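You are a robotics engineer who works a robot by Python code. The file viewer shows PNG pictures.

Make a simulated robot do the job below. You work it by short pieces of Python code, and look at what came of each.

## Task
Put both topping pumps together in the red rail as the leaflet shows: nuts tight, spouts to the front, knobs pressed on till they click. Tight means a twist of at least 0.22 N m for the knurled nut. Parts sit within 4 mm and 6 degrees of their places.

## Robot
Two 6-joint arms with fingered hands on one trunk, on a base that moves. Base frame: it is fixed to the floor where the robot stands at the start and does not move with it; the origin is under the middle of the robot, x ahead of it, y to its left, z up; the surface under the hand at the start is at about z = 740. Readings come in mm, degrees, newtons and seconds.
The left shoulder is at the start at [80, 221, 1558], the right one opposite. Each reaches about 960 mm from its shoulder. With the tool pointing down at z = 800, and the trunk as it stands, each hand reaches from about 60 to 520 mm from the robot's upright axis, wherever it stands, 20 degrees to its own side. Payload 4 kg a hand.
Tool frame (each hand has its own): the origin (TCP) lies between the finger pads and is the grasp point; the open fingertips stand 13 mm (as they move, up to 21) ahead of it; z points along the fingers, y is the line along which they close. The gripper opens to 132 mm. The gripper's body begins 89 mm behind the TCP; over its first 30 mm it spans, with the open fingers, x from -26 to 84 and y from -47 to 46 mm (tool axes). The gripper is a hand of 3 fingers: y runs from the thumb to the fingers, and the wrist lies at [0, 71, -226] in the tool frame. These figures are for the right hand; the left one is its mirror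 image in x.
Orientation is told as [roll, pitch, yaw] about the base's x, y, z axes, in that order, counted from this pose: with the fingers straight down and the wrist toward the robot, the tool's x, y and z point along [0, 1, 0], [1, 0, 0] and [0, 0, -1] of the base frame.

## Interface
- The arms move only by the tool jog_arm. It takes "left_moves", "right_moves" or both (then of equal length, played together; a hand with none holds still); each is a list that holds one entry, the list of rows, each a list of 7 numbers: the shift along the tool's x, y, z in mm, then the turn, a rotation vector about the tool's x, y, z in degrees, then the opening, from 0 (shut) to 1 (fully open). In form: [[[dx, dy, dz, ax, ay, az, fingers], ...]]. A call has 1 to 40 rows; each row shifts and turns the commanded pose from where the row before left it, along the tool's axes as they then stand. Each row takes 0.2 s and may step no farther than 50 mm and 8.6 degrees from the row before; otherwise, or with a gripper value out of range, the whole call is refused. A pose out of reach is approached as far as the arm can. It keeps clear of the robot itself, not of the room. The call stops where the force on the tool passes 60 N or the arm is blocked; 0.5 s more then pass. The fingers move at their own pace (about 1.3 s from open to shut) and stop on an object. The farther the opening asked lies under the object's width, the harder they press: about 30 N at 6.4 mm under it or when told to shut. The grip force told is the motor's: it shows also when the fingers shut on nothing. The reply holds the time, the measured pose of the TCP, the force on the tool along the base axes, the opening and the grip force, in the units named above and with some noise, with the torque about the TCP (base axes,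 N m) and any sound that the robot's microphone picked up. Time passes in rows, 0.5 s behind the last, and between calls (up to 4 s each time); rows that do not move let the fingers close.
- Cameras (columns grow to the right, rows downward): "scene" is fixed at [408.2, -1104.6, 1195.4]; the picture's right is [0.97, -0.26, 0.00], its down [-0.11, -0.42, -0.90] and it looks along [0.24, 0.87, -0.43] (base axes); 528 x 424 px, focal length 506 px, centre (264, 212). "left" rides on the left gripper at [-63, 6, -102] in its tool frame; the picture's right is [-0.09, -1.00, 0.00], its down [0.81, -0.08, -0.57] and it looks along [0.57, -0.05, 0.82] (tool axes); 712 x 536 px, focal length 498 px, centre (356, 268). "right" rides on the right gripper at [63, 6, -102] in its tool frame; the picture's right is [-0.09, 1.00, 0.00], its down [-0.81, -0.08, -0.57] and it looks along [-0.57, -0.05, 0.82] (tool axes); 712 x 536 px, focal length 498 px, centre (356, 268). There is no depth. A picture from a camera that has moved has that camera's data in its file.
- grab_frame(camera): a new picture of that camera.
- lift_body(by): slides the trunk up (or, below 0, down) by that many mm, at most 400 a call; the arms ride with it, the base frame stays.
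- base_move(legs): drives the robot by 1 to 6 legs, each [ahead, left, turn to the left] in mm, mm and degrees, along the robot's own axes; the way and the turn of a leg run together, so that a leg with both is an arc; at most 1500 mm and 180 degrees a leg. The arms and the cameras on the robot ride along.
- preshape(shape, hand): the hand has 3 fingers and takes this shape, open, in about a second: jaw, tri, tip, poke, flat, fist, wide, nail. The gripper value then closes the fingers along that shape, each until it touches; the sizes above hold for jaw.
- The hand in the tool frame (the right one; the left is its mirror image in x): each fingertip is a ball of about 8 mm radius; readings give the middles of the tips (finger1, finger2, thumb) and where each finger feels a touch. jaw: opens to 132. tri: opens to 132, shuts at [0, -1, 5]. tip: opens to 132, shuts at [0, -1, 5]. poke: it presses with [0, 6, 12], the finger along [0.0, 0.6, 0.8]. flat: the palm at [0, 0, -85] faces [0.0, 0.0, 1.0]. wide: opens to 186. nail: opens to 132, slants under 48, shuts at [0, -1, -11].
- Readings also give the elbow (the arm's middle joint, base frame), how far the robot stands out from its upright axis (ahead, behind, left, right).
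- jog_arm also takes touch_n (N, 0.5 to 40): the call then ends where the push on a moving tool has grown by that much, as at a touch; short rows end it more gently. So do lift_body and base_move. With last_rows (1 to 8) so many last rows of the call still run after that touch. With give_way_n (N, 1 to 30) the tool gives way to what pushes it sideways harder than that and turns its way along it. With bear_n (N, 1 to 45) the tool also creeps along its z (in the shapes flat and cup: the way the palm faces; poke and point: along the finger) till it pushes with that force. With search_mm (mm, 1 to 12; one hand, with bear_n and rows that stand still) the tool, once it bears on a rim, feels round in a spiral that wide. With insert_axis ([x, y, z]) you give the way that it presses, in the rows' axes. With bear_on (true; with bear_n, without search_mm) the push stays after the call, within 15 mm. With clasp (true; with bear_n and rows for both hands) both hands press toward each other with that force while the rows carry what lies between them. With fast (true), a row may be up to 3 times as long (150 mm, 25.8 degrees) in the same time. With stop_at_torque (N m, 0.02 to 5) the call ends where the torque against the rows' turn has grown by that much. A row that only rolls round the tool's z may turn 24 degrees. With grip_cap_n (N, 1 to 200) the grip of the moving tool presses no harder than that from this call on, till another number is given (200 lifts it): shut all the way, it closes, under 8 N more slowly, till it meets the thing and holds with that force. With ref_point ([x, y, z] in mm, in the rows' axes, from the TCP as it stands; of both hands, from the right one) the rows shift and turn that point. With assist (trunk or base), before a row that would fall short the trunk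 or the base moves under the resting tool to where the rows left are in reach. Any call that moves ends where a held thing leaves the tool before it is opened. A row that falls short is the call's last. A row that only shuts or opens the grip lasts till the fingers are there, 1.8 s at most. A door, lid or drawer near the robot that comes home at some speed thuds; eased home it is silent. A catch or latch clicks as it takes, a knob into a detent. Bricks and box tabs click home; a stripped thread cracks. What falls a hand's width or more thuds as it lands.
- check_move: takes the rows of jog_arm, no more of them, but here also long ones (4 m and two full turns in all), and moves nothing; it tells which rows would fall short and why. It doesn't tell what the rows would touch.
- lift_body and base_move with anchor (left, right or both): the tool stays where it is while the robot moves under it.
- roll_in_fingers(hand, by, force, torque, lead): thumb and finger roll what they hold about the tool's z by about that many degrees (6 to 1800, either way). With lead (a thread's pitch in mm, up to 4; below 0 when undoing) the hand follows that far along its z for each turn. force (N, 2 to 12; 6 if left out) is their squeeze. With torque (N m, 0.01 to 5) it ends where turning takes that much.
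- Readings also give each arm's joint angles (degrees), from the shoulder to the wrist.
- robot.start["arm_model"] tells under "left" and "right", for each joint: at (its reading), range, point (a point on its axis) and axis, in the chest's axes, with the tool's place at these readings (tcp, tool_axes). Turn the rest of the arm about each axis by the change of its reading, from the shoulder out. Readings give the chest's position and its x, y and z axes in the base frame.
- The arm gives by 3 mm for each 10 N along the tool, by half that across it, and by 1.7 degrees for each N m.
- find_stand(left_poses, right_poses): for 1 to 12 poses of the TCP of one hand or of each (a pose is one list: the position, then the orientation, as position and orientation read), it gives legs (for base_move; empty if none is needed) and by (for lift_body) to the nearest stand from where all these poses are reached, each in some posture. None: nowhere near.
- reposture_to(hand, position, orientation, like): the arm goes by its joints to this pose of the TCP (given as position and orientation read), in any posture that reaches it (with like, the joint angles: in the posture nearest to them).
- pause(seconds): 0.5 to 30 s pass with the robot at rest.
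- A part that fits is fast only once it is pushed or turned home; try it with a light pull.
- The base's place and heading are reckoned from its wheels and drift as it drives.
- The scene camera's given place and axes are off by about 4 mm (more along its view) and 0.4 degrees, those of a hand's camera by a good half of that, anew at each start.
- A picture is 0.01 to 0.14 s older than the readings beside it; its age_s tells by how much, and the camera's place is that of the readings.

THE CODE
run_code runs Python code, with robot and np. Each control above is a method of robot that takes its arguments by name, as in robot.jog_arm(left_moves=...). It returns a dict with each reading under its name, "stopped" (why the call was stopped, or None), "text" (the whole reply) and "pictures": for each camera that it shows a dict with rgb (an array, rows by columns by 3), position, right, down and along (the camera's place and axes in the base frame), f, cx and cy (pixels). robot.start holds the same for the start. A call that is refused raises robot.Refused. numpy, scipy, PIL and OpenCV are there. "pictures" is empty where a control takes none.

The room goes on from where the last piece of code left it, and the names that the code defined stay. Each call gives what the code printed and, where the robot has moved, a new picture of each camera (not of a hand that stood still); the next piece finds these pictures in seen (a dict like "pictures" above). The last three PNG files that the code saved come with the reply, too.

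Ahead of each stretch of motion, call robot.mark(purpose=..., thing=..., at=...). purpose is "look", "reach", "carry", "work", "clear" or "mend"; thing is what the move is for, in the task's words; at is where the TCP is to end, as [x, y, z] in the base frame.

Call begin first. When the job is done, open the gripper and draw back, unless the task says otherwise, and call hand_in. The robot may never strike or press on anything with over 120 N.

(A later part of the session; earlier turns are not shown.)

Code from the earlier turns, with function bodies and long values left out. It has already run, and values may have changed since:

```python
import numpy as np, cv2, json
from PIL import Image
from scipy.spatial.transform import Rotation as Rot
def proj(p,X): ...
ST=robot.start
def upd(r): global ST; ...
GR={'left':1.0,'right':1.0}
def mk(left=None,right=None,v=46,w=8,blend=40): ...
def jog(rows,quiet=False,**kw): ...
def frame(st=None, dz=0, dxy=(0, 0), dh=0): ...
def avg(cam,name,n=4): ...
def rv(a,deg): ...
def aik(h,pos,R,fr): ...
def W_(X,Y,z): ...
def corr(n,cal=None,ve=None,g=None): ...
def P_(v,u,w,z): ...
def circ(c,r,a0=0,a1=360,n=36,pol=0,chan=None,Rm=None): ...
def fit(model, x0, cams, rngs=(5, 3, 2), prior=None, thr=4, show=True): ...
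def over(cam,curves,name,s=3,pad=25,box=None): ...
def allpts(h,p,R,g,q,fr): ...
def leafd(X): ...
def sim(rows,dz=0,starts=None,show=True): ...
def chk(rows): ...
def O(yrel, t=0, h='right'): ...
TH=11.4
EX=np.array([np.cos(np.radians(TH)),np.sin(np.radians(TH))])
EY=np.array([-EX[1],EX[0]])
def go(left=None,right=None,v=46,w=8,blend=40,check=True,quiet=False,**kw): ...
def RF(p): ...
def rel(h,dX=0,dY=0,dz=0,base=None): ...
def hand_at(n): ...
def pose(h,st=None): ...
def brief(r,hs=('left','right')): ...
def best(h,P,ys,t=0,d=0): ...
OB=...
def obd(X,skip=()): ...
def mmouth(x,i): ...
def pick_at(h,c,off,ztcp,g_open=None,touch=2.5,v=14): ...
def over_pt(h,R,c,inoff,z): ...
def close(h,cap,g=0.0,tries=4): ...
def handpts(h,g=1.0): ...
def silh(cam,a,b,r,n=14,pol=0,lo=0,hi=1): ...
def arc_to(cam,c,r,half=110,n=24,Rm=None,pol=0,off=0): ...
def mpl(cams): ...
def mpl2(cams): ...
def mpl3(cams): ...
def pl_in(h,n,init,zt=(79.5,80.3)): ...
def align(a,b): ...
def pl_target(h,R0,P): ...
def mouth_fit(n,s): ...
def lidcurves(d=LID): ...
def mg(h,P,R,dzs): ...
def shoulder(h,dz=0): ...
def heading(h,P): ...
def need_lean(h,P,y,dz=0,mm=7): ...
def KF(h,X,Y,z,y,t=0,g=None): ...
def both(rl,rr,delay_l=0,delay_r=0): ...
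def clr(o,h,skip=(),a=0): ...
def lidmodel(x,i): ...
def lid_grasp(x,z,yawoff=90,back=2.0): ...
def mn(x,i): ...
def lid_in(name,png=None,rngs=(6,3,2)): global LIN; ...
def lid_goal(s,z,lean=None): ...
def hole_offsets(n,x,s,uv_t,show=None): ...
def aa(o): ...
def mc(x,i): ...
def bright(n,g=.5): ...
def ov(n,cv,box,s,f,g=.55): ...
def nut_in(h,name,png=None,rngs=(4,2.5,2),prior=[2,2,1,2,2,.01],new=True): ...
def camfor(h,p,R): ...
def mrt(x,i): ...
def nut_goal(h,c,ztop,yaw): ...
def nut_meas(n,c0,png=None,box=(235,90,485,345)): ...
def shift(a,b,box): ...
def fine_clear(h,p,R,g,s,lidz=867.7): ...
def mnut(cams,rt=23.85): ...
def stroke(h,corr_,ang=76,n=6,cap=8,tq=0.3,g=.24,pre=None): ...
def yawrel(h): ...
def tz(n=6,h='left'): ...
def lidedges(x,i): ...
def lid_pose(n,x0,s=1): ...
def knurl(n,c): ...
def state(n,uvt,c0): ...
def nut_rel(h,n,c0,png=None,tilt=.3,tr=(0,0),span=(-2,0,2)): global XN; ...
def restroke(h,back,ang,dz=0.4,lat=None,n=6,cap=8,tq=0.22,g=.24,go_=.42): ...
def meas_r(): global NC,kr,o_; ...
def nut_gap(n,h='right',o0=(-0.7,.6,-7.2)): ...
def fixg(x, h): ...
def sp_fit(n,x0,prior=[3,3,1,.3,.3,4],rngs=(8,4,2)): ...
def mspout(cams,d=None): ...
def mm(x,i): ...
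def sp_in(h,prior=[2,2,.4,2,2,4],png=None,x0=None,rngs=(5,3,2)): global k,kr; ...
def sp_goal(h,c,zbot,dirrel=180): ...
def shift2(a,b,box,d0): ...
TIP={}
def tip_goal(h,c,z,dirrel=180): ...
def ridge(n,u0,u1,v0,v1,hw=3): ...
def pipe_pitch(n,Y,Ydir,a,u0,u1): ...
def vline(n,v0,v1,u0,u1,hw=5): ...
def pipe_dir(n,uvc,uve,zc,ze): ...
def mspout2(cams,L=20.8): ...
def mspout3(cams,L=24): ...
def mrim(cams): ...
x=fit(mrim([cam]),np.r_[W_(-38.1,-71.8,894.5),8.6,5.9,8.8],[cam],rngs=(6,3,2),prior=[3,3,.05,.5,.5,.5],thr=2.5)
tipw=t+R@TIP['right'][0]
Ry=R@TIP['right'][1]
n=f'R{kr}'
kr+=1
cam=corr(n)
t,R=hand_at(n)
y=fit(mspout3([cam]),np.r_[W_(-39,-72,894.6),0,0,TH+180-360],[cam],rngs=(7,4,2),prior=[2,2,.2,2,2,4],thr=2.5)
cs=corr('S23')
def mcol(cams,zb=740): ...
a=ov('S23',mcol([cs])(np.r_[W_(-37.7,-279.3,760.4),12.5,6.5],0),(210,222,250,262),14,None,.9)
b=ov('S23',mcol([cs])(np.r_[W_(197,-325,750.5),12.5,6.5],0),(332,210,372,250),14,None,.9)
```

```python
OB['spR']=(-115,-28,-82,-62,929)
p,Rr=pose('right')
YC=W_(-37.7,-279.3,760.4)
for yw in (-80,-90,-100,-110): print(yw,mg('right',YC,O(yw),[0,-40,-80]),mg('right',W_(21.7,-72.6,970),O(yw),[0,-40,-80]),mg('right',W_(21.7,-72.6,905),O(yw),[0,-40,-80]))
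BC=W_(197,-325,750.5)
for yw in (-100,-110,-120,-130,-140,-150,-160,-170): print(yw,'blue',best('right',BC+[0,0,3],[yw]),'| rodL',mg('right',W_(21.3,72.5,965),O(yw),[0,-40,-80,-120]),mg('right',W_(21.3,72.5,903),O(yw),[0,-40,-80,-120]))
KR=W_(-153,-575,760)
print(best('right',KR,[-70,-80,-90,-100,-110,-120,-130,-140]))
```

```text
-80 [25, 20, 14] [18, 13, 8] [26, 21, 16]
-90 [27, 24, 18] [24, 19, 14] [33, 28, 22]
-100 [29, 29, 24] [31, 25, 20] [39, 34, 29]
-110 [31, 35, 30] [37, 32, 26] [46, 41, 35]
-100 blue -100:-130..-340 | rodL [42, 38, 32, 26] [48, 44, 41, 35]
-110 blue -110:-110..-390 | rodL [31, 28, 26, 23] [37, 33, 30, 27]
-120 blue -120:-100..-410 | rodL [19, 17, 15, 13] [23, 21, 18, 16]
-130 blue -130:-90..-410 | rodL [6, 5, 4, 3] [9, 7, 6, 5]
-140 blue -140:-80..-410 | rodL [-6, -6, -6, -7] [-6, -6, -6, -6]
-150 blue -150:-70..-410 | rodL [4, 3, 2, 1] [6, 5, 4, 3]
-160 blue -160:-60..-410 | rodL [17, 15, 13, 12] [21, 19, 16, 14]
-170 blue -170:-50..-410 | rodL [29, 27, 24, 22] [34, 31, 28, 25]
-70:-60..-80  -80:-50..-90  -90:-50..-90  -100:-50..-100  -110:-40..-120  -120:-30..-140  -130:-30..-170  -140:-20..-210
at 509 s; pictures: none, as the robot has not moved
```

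```python
GR['right']=0.27
rows=mk(right=[(p+[0,0,60],Rr,0.27),(W_(-37.7,-235,935),O(-100),0.36),(W_(-37.7,-279.3,880),O(-100),0.36),(W_(-37.7,-279.3,800),O(-100),0.36)],v=36,blend=[22,40,40])
GR['right']=0
rows['right']=fixg([[0,0,0,0,0,0,.27]]*3+rows['right'],'right')
o=sim(rows);clr(o,'right',skip=('bodyR',))
print([RF(x[0]).round().tolist() for x in o['right']]);chk(rows)
```

```text
right margin [38, 38, 38, 36, 32, 28, 26, 23, 20, 18, 18, 20, 25, 28, 30] jump 8 leaflet 220 end q [ 22.  -6.  76.  38. -85.  64.]
arm-arm 147
right clear [('spR', 2), ('spR', 2), ('spR', 12), ('spR', 23), ('rodR', 66), ('jarR', 91), ('yel', 60), ('yel', 28)]
[[-40.0, -70.0, 905.0], [-40.0, -70.0, 905.0], [-40.0, -70.0, 905.0], [-40.0, -70.0, 921.0], [-40.0, -71.0, 950.0], [-40.0, -99.0, 960.0], [-39.0, -134.0, 954.0], [-39.0, -169.0, 947.0], [-38.0, -204.0, 940.0], [-38.0, -237.0, 926.0], [-38.0, -262.0, 901.0], [-38.0, -276.0, 869.0], [-38.0, -279.0, 834.0], [-38.0, -279.0, 811.0], [-38.0, -279.0, 800.0]]
15 rows: every row is in reach
right fingertips at the last pose, as now bent (base frame): [[567.0, -331.0, 795.0], [543.0, -330.0, 795.0], [554.0, -305.0, 797.0]]
at 509 s; pictures: scene
```

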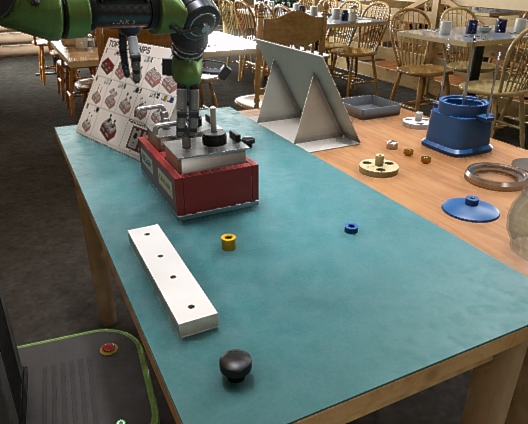

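```python
robot.mark(purpose='clear',thing='right spout',at=[float(v) for v in p+[0,0,55]])
r=jog({'right':rows['right'][:6]},quiet=True);print(r['stopped'],r['right_force'],r['right_grip_width'])
if not r['stopped']:
    robot.mark(purpose='reach',thing='yellow collar',at=[float(v) for v in W_(-37.7,-279.3,757)])
    r=jog({'right':rows['right'][6:]})
n=f'R{kr}';kr+=1;avg('right',n,4);cam=corr(n)
def mcol(cams,zb=739.7):
    def m(x,i):
        c=cams[i];p=np.array(x[:3])
        return [circ(p,x[3],n=36),circ(p,x[4],n=24),arc_to(c,np.r_[p[:2],zb],x[3],70,14)]
    return m
x=fit(mcol([cam]),np.r_[YC,12.8,6.5],[cam],rngs=(7,4,2),prior=[4,4,1,1,1],thr=3);print(RF(x[:3]))
over(cam,mcol([cam])(x,0),'a.png',6);
```

```text
None [0.5, 0.2, 0.6] 35.0
t 514.3 stopped: None
  right [ 554.4 -318.7  800.9] rail [ -36.8 -279.3  800.9] [  0.   -0.1 -88.5] F [0.1, 0.6, -1.5] T [0.01, 0.04, 0.0] w 43.8 gf 0.1 q [21, -6, 77, 38, -85, 64]
fit [ 552.98 -319.22  761.27   13.06    6.36] n 75 med 0.31
[ -38.3 -279.5  761.3]
at 514 s; pictures: scene, right, a.png
```

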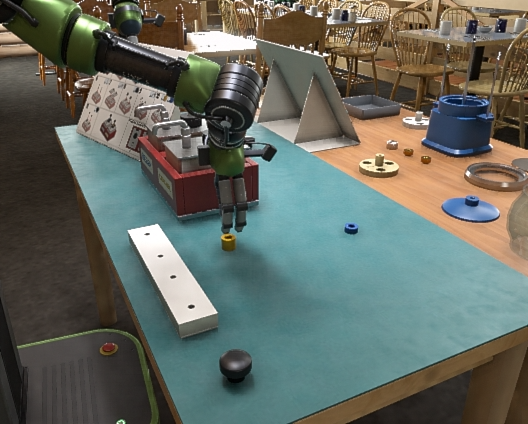

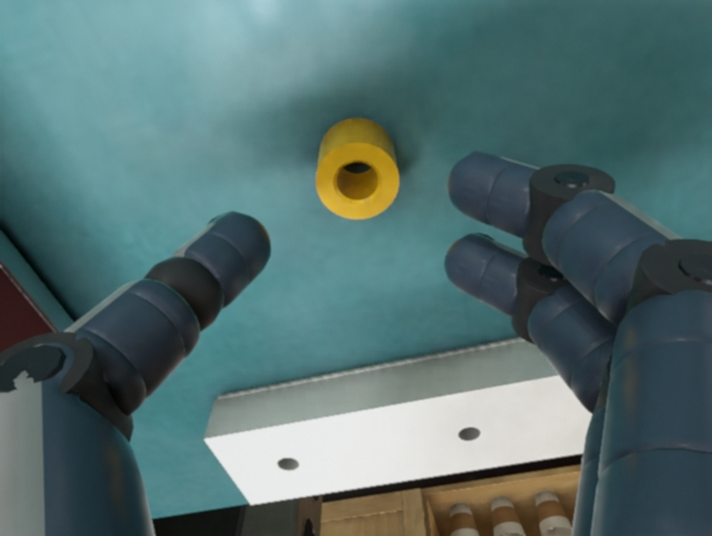

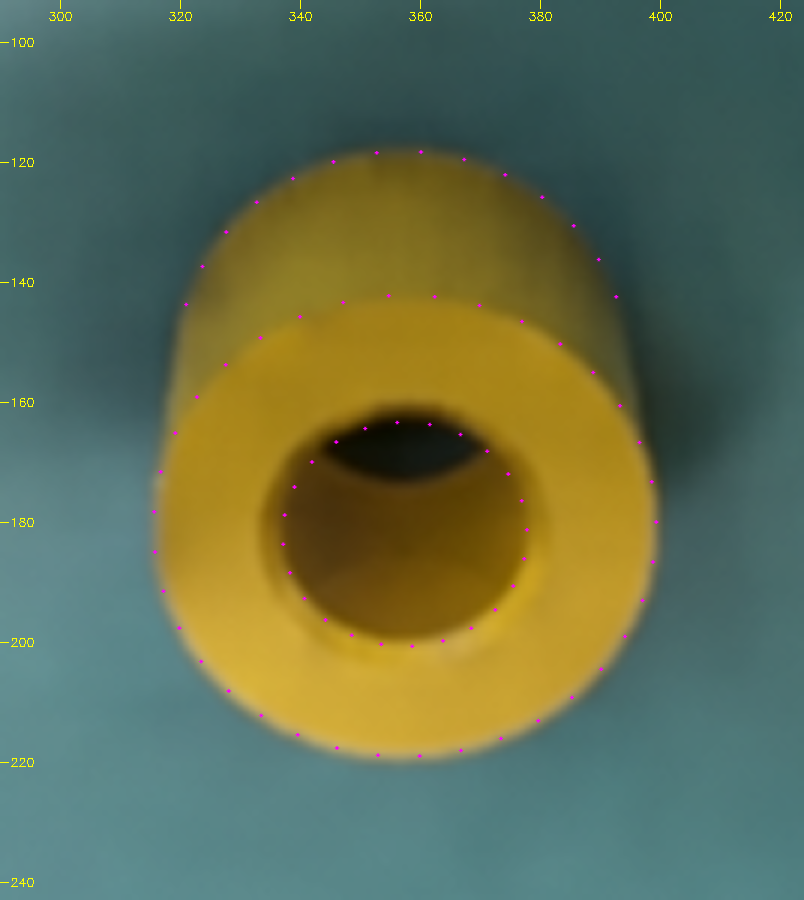

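```python
YC=x[:3].copy();Rr=O(-100)
Pt=np.r_[YC[:2],757.5]-Rr@[0,1.5,0]
r=go(right=[(Pt,Rr,0.31)],v=16,touch_n=6)
if not r['stopped']:
    r=close('right',12)
    n=f'R{kr}';kr+=1;avg('right',n,4);cam=corr(n);t,R=hand_at(n)
    x=fit(mcol([cam]),np.r_[YC,13.06,6.4],[cam],rngs=(9,4,2),prior=[4,4,1,.05,.5],thr=3);print(RF(x[:3]),'in tool',R.T@(x[:3]-t))
    over(cam,mcol([cam])(x,0),'a.png',5);
```

```text
t 516.5 stopped: None
  right [ 553.4 -317.8  757.2] rail [ -37.7 -278.2  757.2] [ -0.   -0.1 -88.5] F [-0.7, -0.1, -0.3] T [-0.01, -0.02, 0.0] w 40.6 gf 0.0 q [21, -2, 65, 39, -78, 59]
t 518.0 stopped: None
  right [ 553.2 -317.8  757. ] rail [ -37.9 -278.2  757. ] [ -0.   -0.1 -88.5] F [-0.2, 0.0, -0.2] T [0.01, 0.01, -0.01] w 18.7 gf 8.5 q [21, -2, 64, 39, -78, 59]
  > right_touch: [[8.0, 13.9, 3.7], [-8.6, 13.1, 5.6], [0.5, -9.0, 4.1]]
  tips [[12.3, 18.4, 4.9], [-11.7, 18.2, 4.7], [-0.7, -15.2, 2.5]]
fit [ 553.46 -321.81  761.38   13.21    6.99] n 59 med 0.54
[ -38.4 -282.2  761.4] in tool [ 0.2  4.  -4.3]
at 518 s; pictures: scene, right, a.png
```

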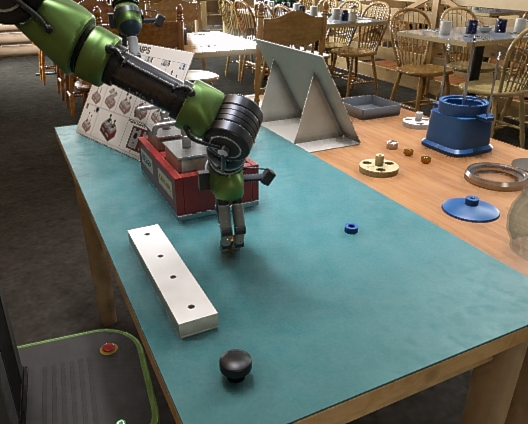

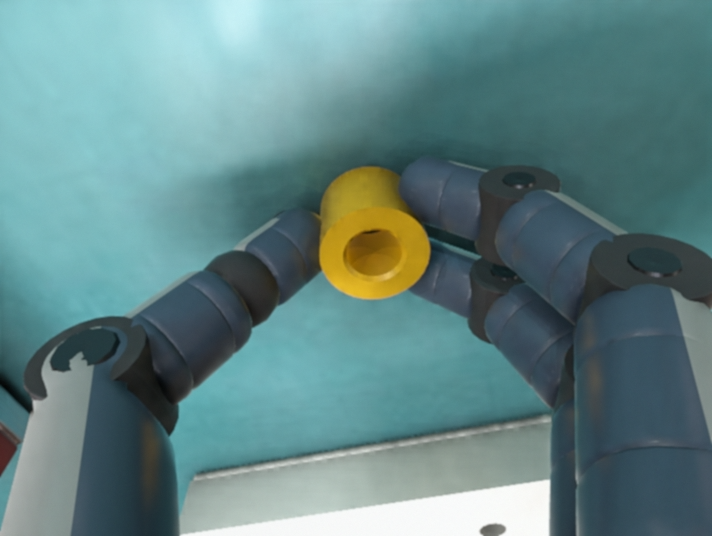

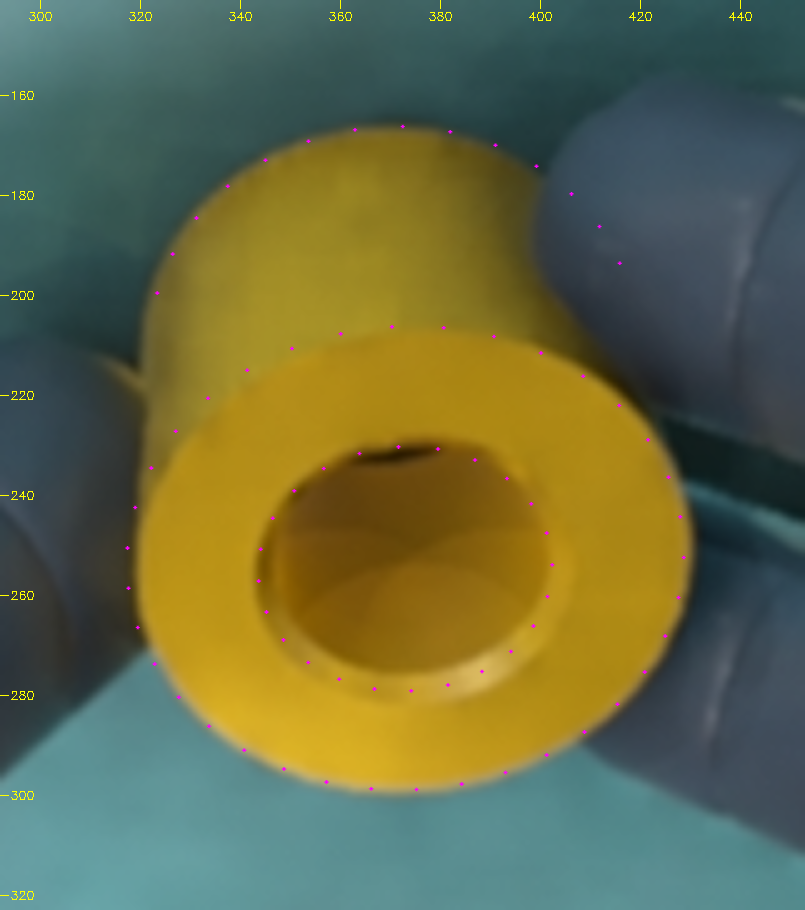

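```python
CIN=(np.array([0.2,4.2,17.3]),np.diag([1.,-1,-1]))   # bottom centre of the collar in the tool
p,Rr=pose('right');Rr=O(-100)
Pg=W_(21.7,-72.2,944.7+24)-Rr@CIN[0]
rows=mk(right=[(p+[0,0,90],Rr),(W_(0,-170,985),Rr),(Pg,Rr)],v=36,blend=[60,50])
o=sim(rows);clr(o,'right',skip=('yel',))
print([RF(x[0]).round().tolist() for x in o['right']])
if chk(rows):
    robot.mark(purpose='carry',thing='yellow collar',at=[float(v) for v in Pg-[0,0,77]])
    r=jog(rows)
    n=f'R{kr}';kr+=1;avg('right',n,4);cam=corr(n);t,R=hand_at(n)
    rt=W_(21.7,-72.2,944.7)
    ov(n,[circ(rt,5.0),circ(np.r_[rt[:2],891.4],25)]+silh(cam,rt-[0,0,2],rt-[0,0,52],5.9),(270,20,460,310),4,'a.png',.8)
```

```text
right margin [33, 29, 25, 23, 21, 21, 20, 20, 23, 26, 28, 29] jump 9 leaflet 234 end q [-17.  -6. 109.  36. -85. 114.]
arm-arm 170
right clear [('table', 19), ('rail', 74), ('jarR', 75), ('rodR', 61), ('rodR', 46), ('rodR', 26)]
[[-38.0, -278.0, 773.0], [-38.0, -278.0, 802.0], [-36.0, -273.0, 837.0], [-31.0, -259.0, 869.0], [-24.0, -239.0, 897.0], [-17.0, -217.0, 925.0], [-9.0, -196.0, 952.0], [-1.0, -169.0, 974.0], [7.0, -136.0, 984.0], [15.0, -101.0, 986.0], [20.0, -78.0, 986.0], [22.0, -68.0, 986.0]]
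12 rows: every row is in reach
right fingertips at the last pose, as now bent (base frame): [[583.0, -118.0, 980.0], [559.0, -118.0, 980.0], [570.0, -84.0, 982.0]]
t 521.0 stopped: None
  right [ 570.2 -101.1  987.9] rail [ 21.6 -69.1 987.9] [ -0.   -0.2 -88.6] F [0.2, 0.4, 0.0] T [-0.03, 0.01, 0.03] w 17.5 gf 11.9 q [-18, -6, 109, 36, -86, 115]
  > right_touch: [[9.1, 13.9, 5.1], [-6.7, 13.8, 4.5], [-0.6, -9.3, 3.8]]
at 521 s; pictures: scene, right, a.png
```

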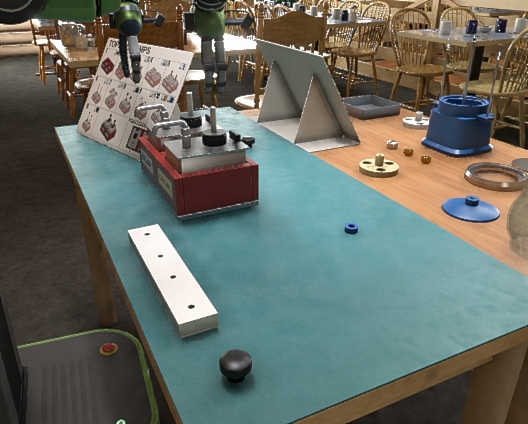

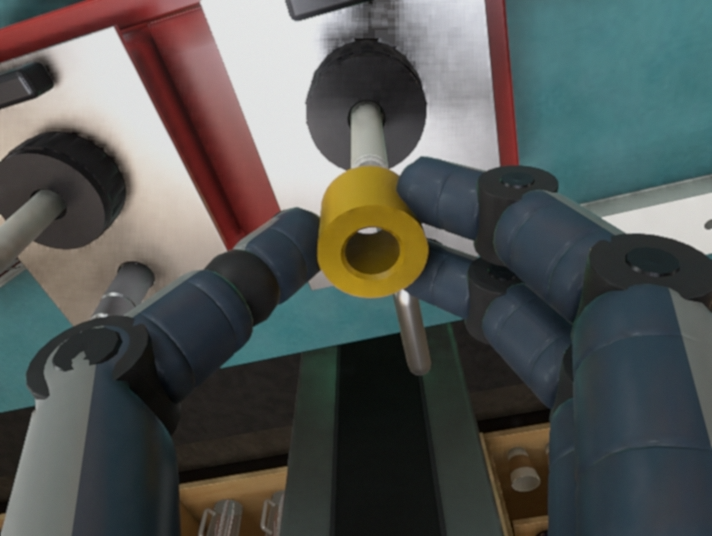

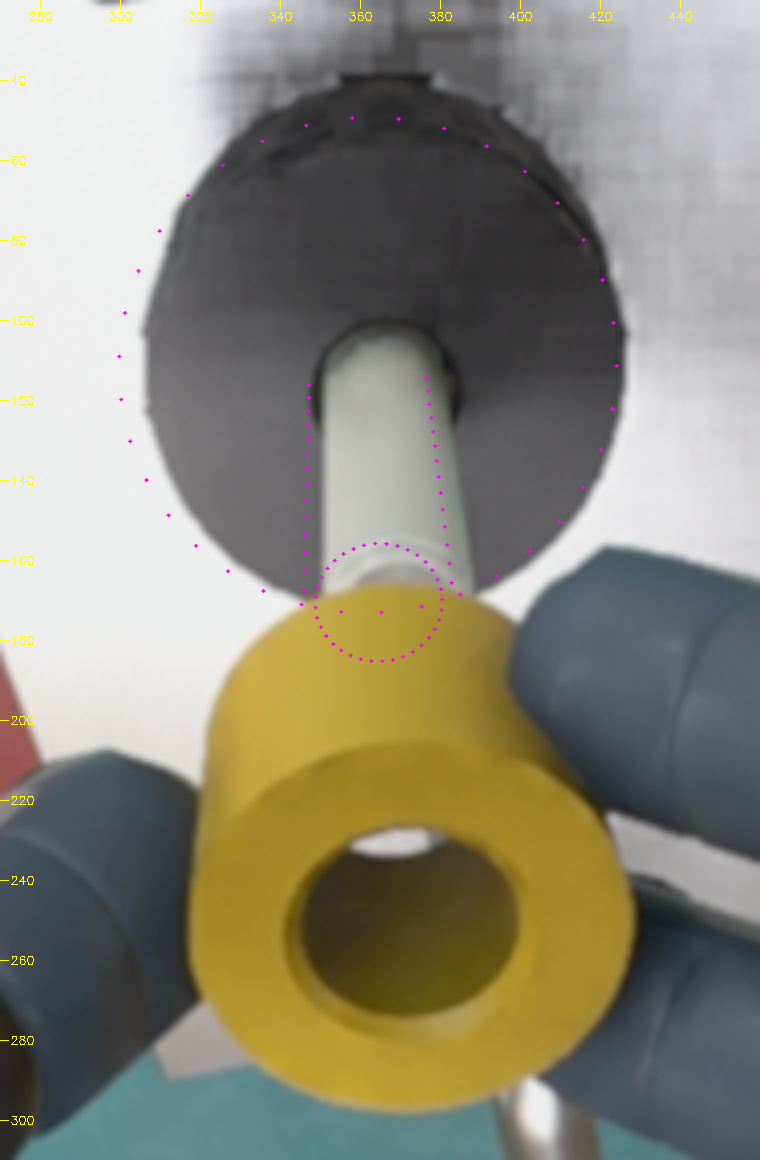

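```python
def mcol5(cams,H,ro=13.06):
    def m(x,i):
        c=cams[i];p=np.array(x[:3]);Rm=Rot.from_euler('xy',x[3:5],degrees=True).as_matrix();ax=Rm[:,2]
        return [arc_to(c,p+ax*H,ro,115,30,Rm,off=180),arc_to(c,p+ax*H,ro,50,10,Rm),arc_to(c,p,ro,42,14,Rm,off=-20),arc_to(c,p+ax*(H-1.2),6.4,80,14,Rm,off=180)]
    return m
def mrod(cams):
    def m(x,i):
        c=cams[i];p=np.r_[x[:2],891.4];q=np.r_[x[2:4],944.7];ax=(q-p)/np.linalg.norm(q-p)
        return [arc_to(c,p,x[4],28,10,off=115),arc_to(c,p,x[4],28,10,off=-115),arc_to(c,p,5.9,70,10)]+silh(c,p+ax*8,p+ax*44,5.9,n=12)
    return m
xc=fit(mcol5([cam],21.6),np.r_[t+R@CIN[0],0,0],[cam],rngs=(5,3,2),prior=[2,2,.3,3,3],thr=2.5)
xr=fit(mrod([cam]),np.r_[rt[:2],rt[:2],24.6],[cam],rngs=(8,4,2),prior=[3,3,1.5,1.5,.5],thr=2.5)
print('collar',RF(xc[:3]),xc[3:],'in tool',R.T@(xc[:3]-t));print('nut',RF(np.r_[xr[:2],0]),'rod top',RF(np.r_[xr[2:4],0]))
ov(n,mcol5([cam],21.6)(xc,0)+mrod([cam])(xr,0)+[circ(np.r_[xr[2:4],943.5],5.9)],(270,20,460,310),4,'a.png',.8);
```

```text
fit [ 570.96 -104.54  971.3     1.41    0.46] n 67 med 0.28
fit [ 569.28 -105.82  572.24 -105.6    23.85] n 56 med 0.21
collar [ 21.7 -72.7 971.3] [1.4 0.5] in tool [ 0.7  3.4 16.6]
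nut [ 19.8 -73.6   0. ] rod top [ 22.8 -73.9   0. ]
at 521 s; pictures: a.png
```

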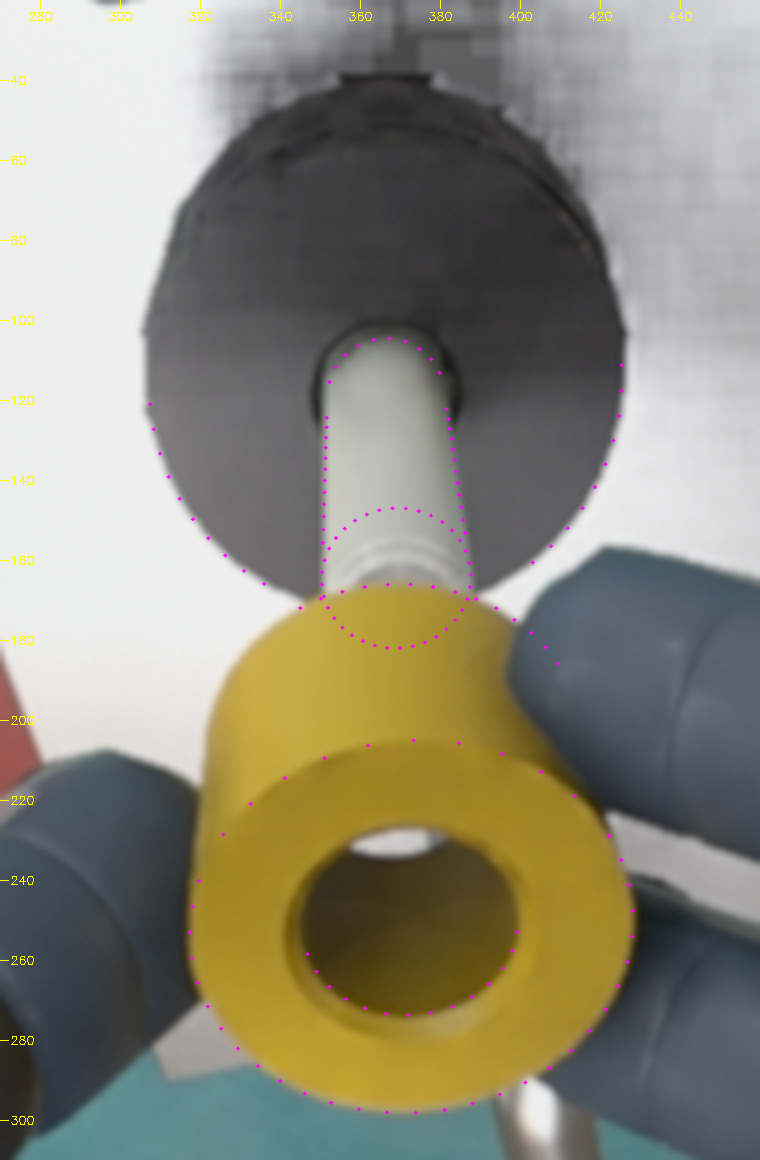

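```python
p,Rr=pose('right')
cin=R.T@(xc[:3]-t);cin[2]=17.2
cw=p+Rr@cin;Rn=Rot.from_euler('xy',[-1.2,-0.3],degrees=True).as_matrix()@Rr
c1=cw-1.1*np.r_[EX,0]-0.9*np.r_[EY,0]
wp=[(np.r_[c1[:2],z]-Rn@cin,Rn) for z in (952,930,887)]
r=go(right=wp,v=5,blend=2,touch_n=3)
p,Rr=pose('right');print('collar bottom',RF(p+Rr@cin))
```

```text
t 525.3 stopped: stopped in row 19 (right hand): the force on the tool changed by as much as was asked; the commanded pose now lies on the row's line, as far along as the tool got
  right [ 570.2 -100.2  907.8] rail [ 21.9 -68.3 907.8] [  0.4  -1.2 -88.6] F [0.2, -0.2, -0.2] T [-0.03, 0.0, 0.02] w 17.8 gf 12.1 q [-18, -6, 96, 36, -75, 108]
  > right_touch: [[9.4, 14.3, 4.8], [-6.4, 12.6, 4.4], [-0.6, -9.0, 3.6]]
collar bottom [ 22.  -72.2 890.7]
at 525 s; pictures: scene, right
```

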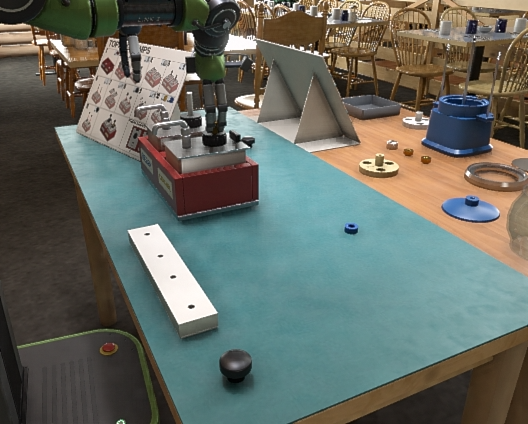

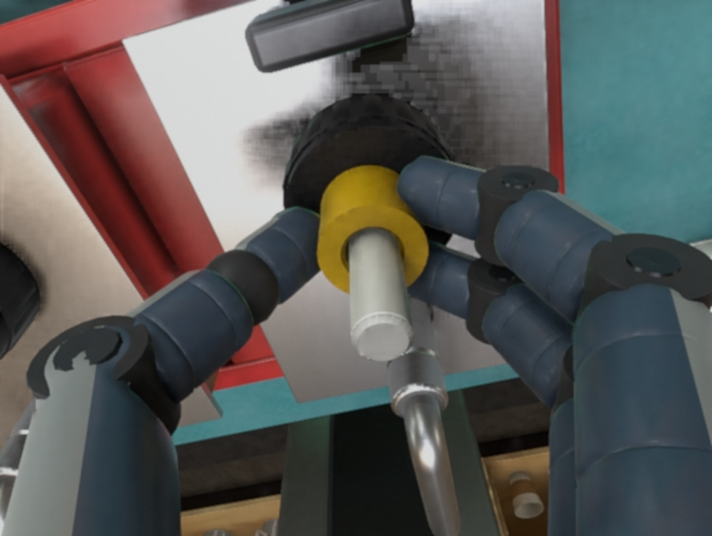

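```python
OB.pop('yel',None)
for yw in (-130,-140,-150,-155,-160,-165): print(yw,mg('right',BC+[0,0,2],O(yw),[-80,-90,-100,-110]))
GR['right']=0.31
rows=mk(right=[(p+[0,0,72],Rr,0.31),(W_(150,-260,950),O(-140),0.34),(np.r_[BC[:2],890]-O(-150)@[0,3,0],O(-150),0.34)],v=40,blend=[22,60])
GR['right']=0
rows['right']=fixg([[0,0,0,0,0,0,.31]]*2+rows['right'],'right')
o=sim(rows);clr(o,'right',skip=('bodyR',))
print([RF(x[0]).round().tolist() for x in o['right']]);chk(rows)
pl,Rl=pose('left')
for dz in (-80,-90,-100,-110):
    ql=aik('left',pl+[0,0,dz],Rl,frame(dz=dz));B=allpts('left',pl+[0,0,dz],Rl,.4,ql,frame(dz=dz));print(dz,round(leafd(B)),obd(B))
```

```text
-130 [0, 5, 9, 13]
-140 [6, 10, 13, 17]
-150 [10, 13, 17, 20]
-155 [11, 15, 18, 21]
-160 [13, 16, 19, 22]
-165 [14, 17, 20, 23]
right margin [40, 40, 37, 33, 31, 32, 34, 37, 39, 43, 46, 37, 30, 27] jump 9 leaflet 211 end q [ 13.  18.  63.  35. -57. 119.]
arm-arm 167
right clear [('rodR', 2), ('rodR', 2), ('rodR', 18), ('rodR', 62), ('jarR', 115), ('rail', 164), ('blue', 132)]
[[22.0, -68.0, 908.0], [22.0, -68.0, 908.0], [22.0, -68.0, 925.0], [22.0, -68.0, 956.0], [34.0, -87.0, 977.0], [56.0, -119.0, 972.0], [77.0, -151.0, 967.0], [98.0, -183.0, 962.0], [120.0, -215.0, 957.0], [141.0, -246.0, 949.0], [162.0, -275.0, 934.0], [181.0, -300.0, 912.0], [194.0, -316.0, 897.0], [200.0, -323.0, 890.0]]
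14 rows: every row is in reach
right fingertips at the last pose, as now bent (base frame): [[788.0, -336.0, 885.0], [773.0, -318.0, 886.0], [805.0, -306.0, 886.0]]
-80 48 ('jarL', 39)
-90 43 ('jarL', 34)
-100 38 ('jarL', 27)
-110 33 ('jarL', 20)
at 525 s; pictures: scene
```

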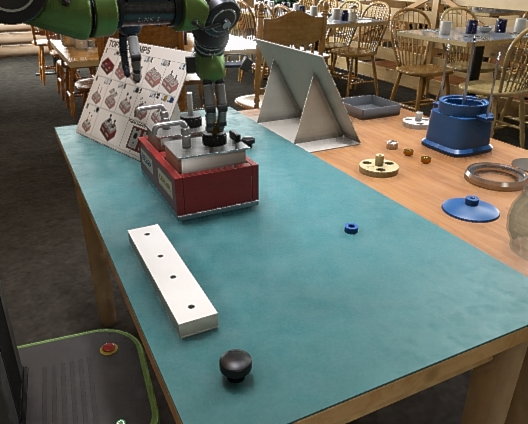

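```python
robot.mark(purpose='clear',thing='yellow collar',at=[float(v) for v in p+[0,0,65]])
r=jog({'right':rows['right'][:5]},quiet=True);print(r['stopped'],r['right_force'],r['right_grip_width'])
if not r['stopped']:
    robot.mark(purpose='reach',thing='blue collar',at=[float(v) for v in np.r_[BC[:2],753.5]])
    r=jog({'right':rows['right'][5:]})
    if not r['stopped']:
        r=upd(robot.lift_body(by=-85));brief(r)
        n=f'R{kr}';kr+=1;avg('right',n,4);cam=corr(n)
        x=fit(mcol([cam]),np.r_[BC,13.06,6.4],[cam],rngs=(9,4,2),prior=[4,4,1,.1,1],thr=3);print(RF(x[:3]))
        over(cam,mcol([cam])(x,0),'a.png',6);
```

```text
None [-0.2, -1.0, 0.2] 40.6
t 530.1 stopped: None
  right [ 793.2 -316.5  889.7] rail [ 197.7 -324.3  889.7] [  -0.2    0.1 -138.8] F [-0.4, -0.3, -0.5] T [-0.02, -0.01, -0.01] w 44.0 gf 0.1 q [13, 18, 64, 35, -57, 119]
t 531.6 stopped: None
  left [428.4 148.2 886.4] rail [-68.1 203.3 886.4] [ 0.1 -0.3 97.5] F [0.5, -0.8, -0.2] T [0.01, -0.02, 0.04] w 49.3 gf 0.0 q [17, -25, 121, 40, -104, 82]
  right [ 794.  -317.1  805.7] rail [ 198.4 -325.1  805.7] [  -0.3    0.1 -138.8] F [0.5, 0.1, 0.2] T [0.02, -0.04, -0.01] w 44.0 gf 0.0 q [13, 18, 63, 35, -57, 119]
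fit [ 789.74 -313.68  739.95   13.93    8.  ] n 78 med 0.13
[ 194.8 -320.9  740. ]
at 532 s; pictures: scene, right, left, a.png
```

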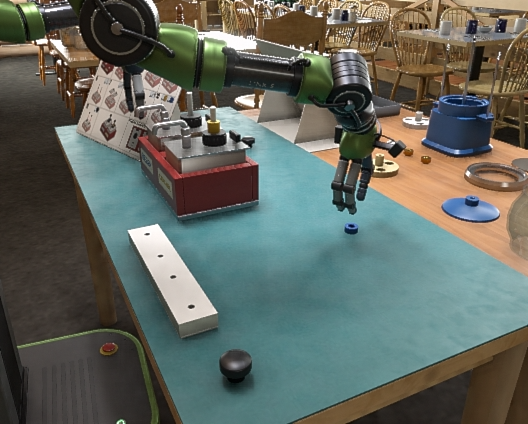

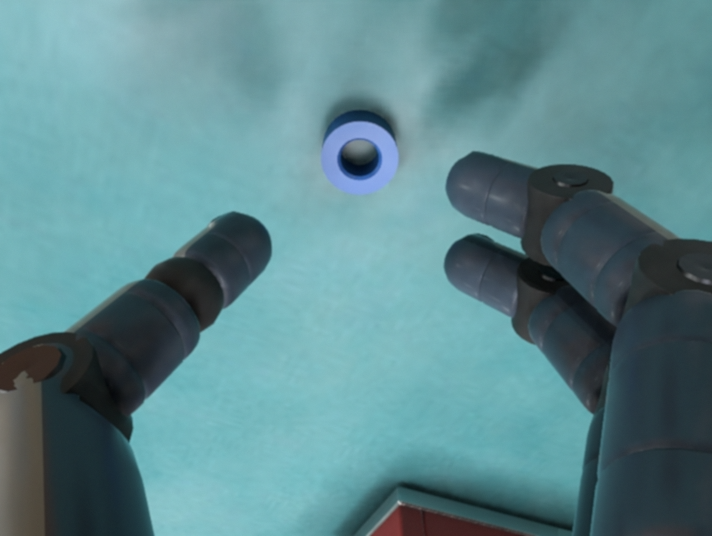

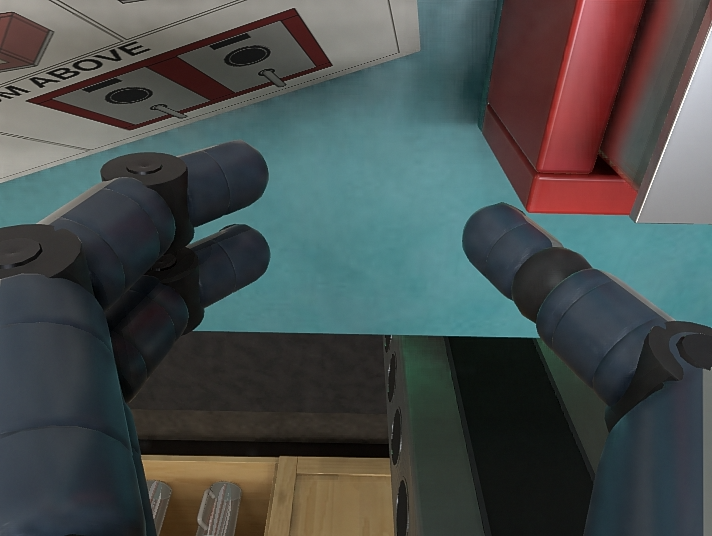

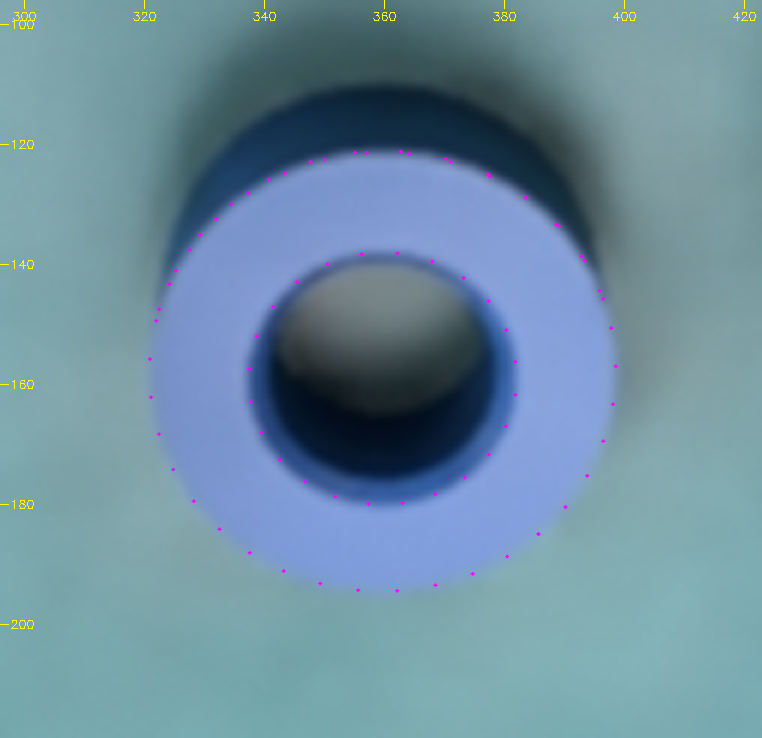

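```python
def mblue(cams):
    def m(x,i):
        c=cams[i];p=np.array(x[:3])
        return [circ(p,13.06,n=36),circ(p,7.5,n=24),arc_to(c,np.r_[p[:2],x[3]],13.06,50,14,pol=1)]
    return m
o_=cam['position'];x0=o_+(x[:3]-o_)*13.06/13.93
xb=fit(mblue([cam]),np.r_[x0,x0[2]-11],[cam],rngs=(3,2),thr=3);print(RF(xb[:3]),xb[3])
over(cam,mblue([cam])(xb,0),'a.png',5);
print(ST['right_fingertips'],ST['trunk travel left (down, up)'])
```

```text
fit [ 792.53 -317.35  750.67  739.31] n 73 med 0.11
[ 196.9 -325.1  750.7] 739.3068166125205
[[12.2, 29.8, 4.7], [-11.5, 29.8, 5.1], [-0.2, -30.7, 4.7]] [-723.0, 117.0]
at 532 s; pictures: a.png
```

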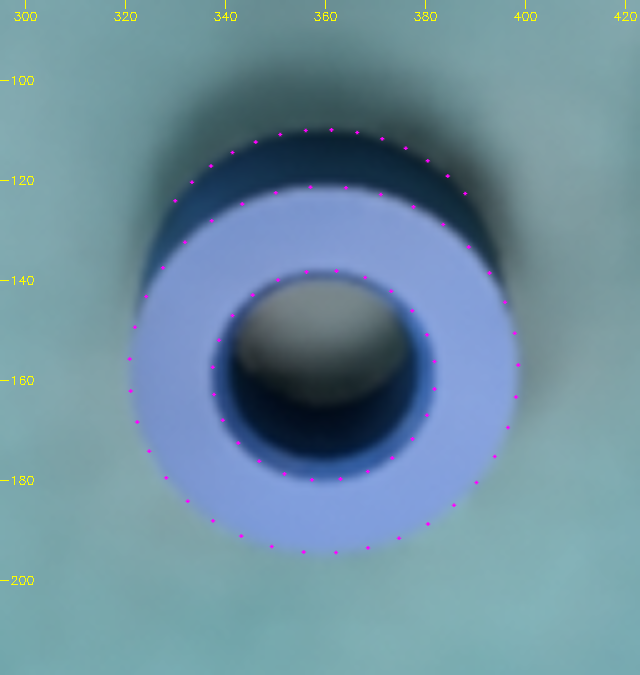

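```python
Rr=O(-150);BC=xb[:3].copy()
Pt=np.r_[BC[:2],760]-Rr@[0,3.5,0]
a=mk(right=[(Pt,Rr,0.29)],v=16)['right']
a=fixg(a,'right')+[[0,0,1.5,0,0,0,a[-1][6]]]*6
r=jog({'right':a},touch_n=2)
print(r['right_fingertips'])
```

```text
t 535.2 stopped: stopped in row 10 (right hand): the force on the tool changed by as much as was asked; the commanded pose now lies on the row's line, as far along as the tool got
  right [ 794.5 -314.4  754.6] rail [ 199.3 -322.5  754.6] [   0.    -0.2 -138.4] F [0.2, 0.9, -0.6] T [0.0, 0.03, -0.02] w 42.2 gf 0.1 q [12, 22, 48, 40, -48, 110]
[[11.9, 28.1, 5.4], [-12.0, 28.8, 5.5], [0.0, -30.1, 4.0]]
at 535 s; pictures: scene, right
```

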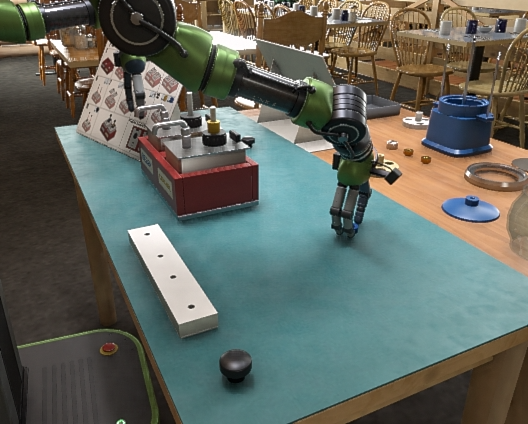

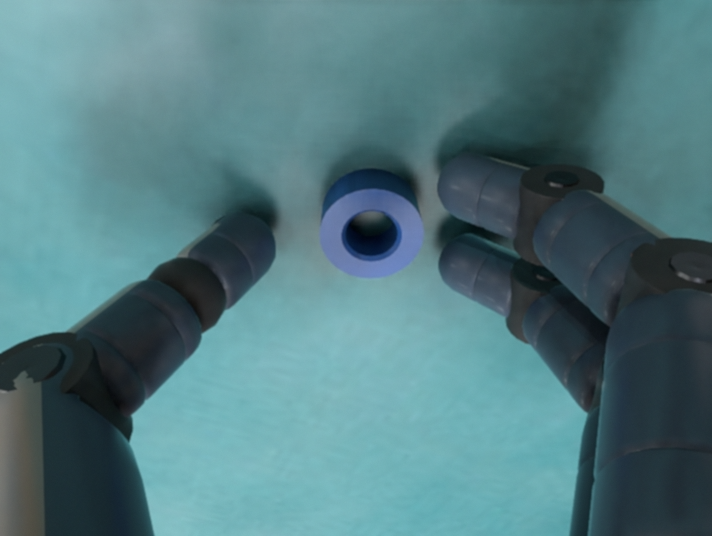

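```python
r=jog({'right':[[0,0,1.0,-2.0,0,0,0.0],[0,0,0,0,0,0,0.0]]},quiet=True,grip_cap_n=9)
r=close('right',9)
n=f'R{kr}';kr+=1;avg('right',n,4);cam=corr(n);t,R=hand_at(n)
def mb5(cams,H=11.2,ro=13.06):
    def m(x,i):
        c=cams[i];p=np.array(x[:3]);Rm=Rot.from_euler('xy',x[3:5],degrees=True).as_matrix();ax=Rm[:,2]
        return [circ(p+ax*H,ro,n=40,Rm=Rm),circ(p+ax*H,7.5,n=24,Rm=Rm),arc_to(c,p,ro,35,12,Rm,off=-20)]
    return m
xc=fit(mb5([cam]),np.r_[BC[:2],739.5,0,0],[cam],rngs=(7,4,2),prior=[3,3,1,3,3],thr=2.5)
print('collar',RF(xc[:3]),xc[3:],'in tool',R.T@(xc[:3]-t))
ov(n,mb5([cam])(xc,0),(270,140,480,310),4.5,'a.png',.6);
```

```text
t 537.0 stopped: None
  right [ 795.4 -314.4  754.9] rail [ 200.2 -322.7  754.9] [   0.    -1.9 -138.5] F [0.6, 0.4, 2.0] T [0.07, -0.06, -0.01] w 20.0 gf 9.2 q [12, 23, 47, 38, -48, 112]
  > right_touch: [[9.1, 9.2, 3.4], [-8.3, 8.9, 4.5], [-1.2, -14.7, 5.3]]
  tips [[11.7, 14.0, 5.3], [-11.7, 13.6, 4.9], [0.0, -20.3, 3.1]]
fit [ 790.52 -316.05  735.75   -2.22    0.18] n 31 med 0.66
collar [ 195.1 -323.4  735.7] [-2.2  0.2] in tool [-2.   4.1 19.3]
at 537 s; pictures: scene, right, a.png
```

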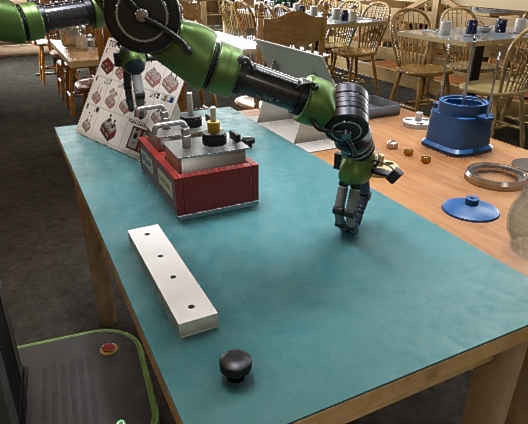

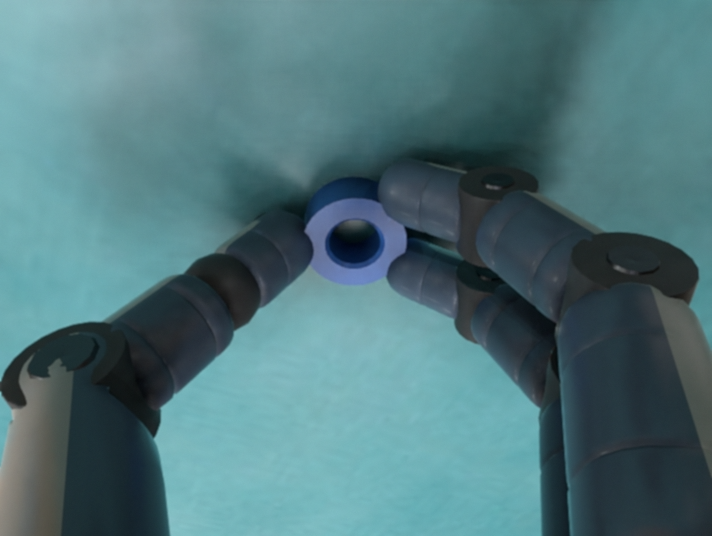

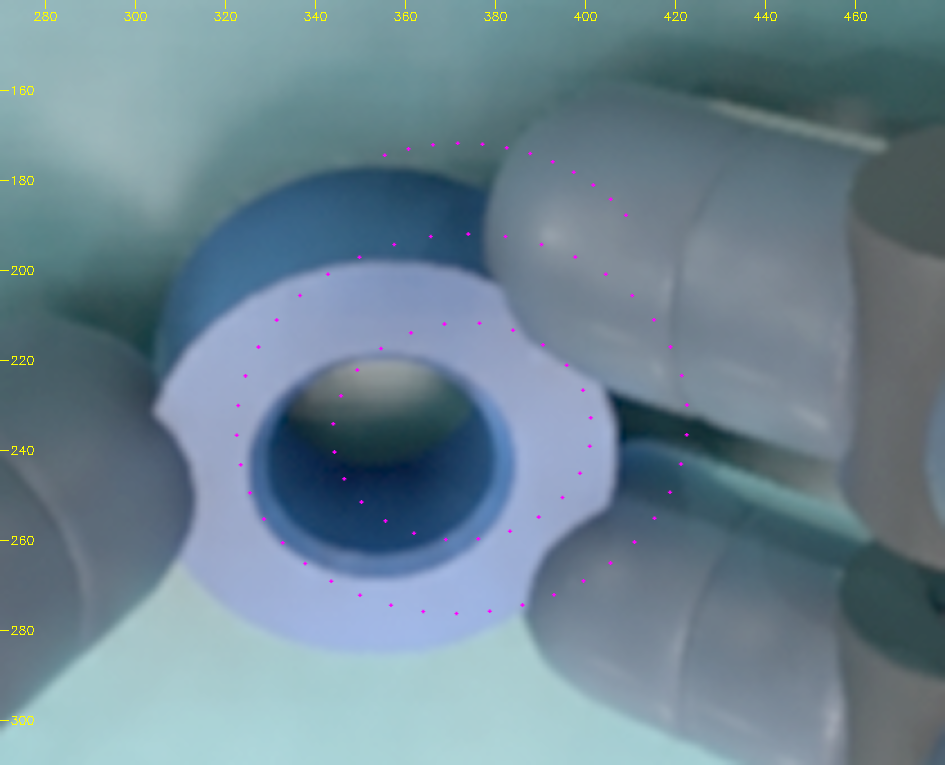

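```python
c0=P_(n,354.5,243,750.7)
def mb5(cams,H=11.2,ro=13.06):
    def m(x,i):
        c=cams[i];p=np.array(x[:3]);Rm=Rot.from_euler('xy',x[3:5],degrees=True).as_matrix();ax=Rm[:,2]
        return [arc_to(c,p+ax*H,ro,40,14,Rm,off=-18),arc_to(c,p+ax*H,ro,40,14,Rm,off=172),arc_to(c,p+ax*H,ro,10,5,Rm,off=88),circ(p+ax*H,7.5,n=24,Rm=Rm),arc_to(c,p,ro,35,12,Rm,off=-20)]
    return m
xc=fit(mb5([cam]),np.r_[c0[:2],739.5,0,0],[cam],rngs=(3,2,2),prior=[3,3,1,3,3],thr=2.5)
print('collar',RF(xc[:3]),xc[3:],'in tool',R.T@(xc[:3]-t))
ov(n,mb5([cam])(xc,0),(270,140,480,310),4.5,'a.png',.6);
CIN=(R.T@(xc[:3]-t),R.T@np.eye(3))
OB.pop('blue',None)
p,Rr=pose('right')
def hb(X,Y,z,yaw):   # hand pose that holds the collar flat with its bottom centre there
    Rn=rv([0,0,1],yaw+150)@Rr;return (W_(X,Y,z)-Rn@CIN[0],Rn)
wp=[(p+[0,0,60],Rr),hb(150,-190,900,-135),hb(70,0,972,-112),hb(21.3,72.5,969,-104)]
rows=mk(right=wp,v=32,blend=[40,70,40])
o=sim(rows);clr(o,'right');print(aa(o))
print([RF(x[0]).round().tolist() for x in o['right']]);chk(rows)
rows2=mk(right=wp+[hb(21.3,72.5,891,-104)],v=32,blend=[40,70,40,0]);o=sim(rows2);print(aa(o));chk(rows2)
```

```text
fit [ 795.31 -313.75  741.05   -0.73   -1.26] n 61 med 0.13
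collar [ 200.3 -322.1  741. ] [-0.7 -1.3] in tool [-0.5 -0.8 13.9]
right margin [15, 23, 32, 39, 45, 44, 41, 39, 36, 35, 33, 32, 30, 29, 28, 28, 29, 29, 29] jump 9 leaflet 102 end q [-39.   5. 110.  24. -85. 142.]
arm-arm 59
right clear [('table', 15), ('table', 67), ('table', 105), ('rail', 95), ('jarR', 69), ('hR', 53), ('rodR', 39), ('rodR', 56), ('rodL', 26), ('rodL', 23)]
[320, 319, 316, 313, 311, 308, 306, 305, 302, 300, 280, 248, 217, 186, 154, 122, 89, 69, 59]
[[200.0, -323.0, 769.0], [200.0, -322.0, 793.0], [195.0, -310.0, 821.0], [187.0, -288.0, 841.0], [178.0, -264.0, 859.0], [169.0, -241.0, 876.0], [160.0, -216.0, 893.0], [150.0, -191.0, 908.0], [139.0, -166.0, 922.0], [128.0, -139.0, 933.0], [117.0, -112.0, 944.0], [106.0, -85.0, 954.0], [95.0, -59.0, 964.0], [83.0, -32.0, 974.0], [70.0, -5.0, 982.0], [55.0, 22.0, 985.0], [38.0, 48.0, 984.0], [27.0, 64.0, 983.0], [22.0, 72.0, 983.0]]
19 rows: every row is in reach
right fingertips at the last pose, as now bent (base frame): [[553.0, 24.0, 975.0], [529.0, 25.0, 975.0], [543.0, 58.0, 976.0]]
right margin [15, 23, 32, 39, 45, 43, 41, 38, 36, 34, 33, 31, 30, 29, 28, 28, 29, 30, 33, 34, 35] jump 9 leaflet 79 end q [-39.   3. 100.  25. -74. 137.]
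arm-arm 57
[320, 319, 316, 313, 310, 308, 306, 304, 302, 299, 271, 239, 206, 174, 142, 108, 75, 57, 57, 60, 63]
21 rows: every row is in reach
right fingertips at the last pose, as now bent (base frame): [[553.0, 23.0, 897.0], [529.0, 24.0, 897.0], [543.0, 58.0, 898.0]]
at 537 s; pictures: scene, a.png
```

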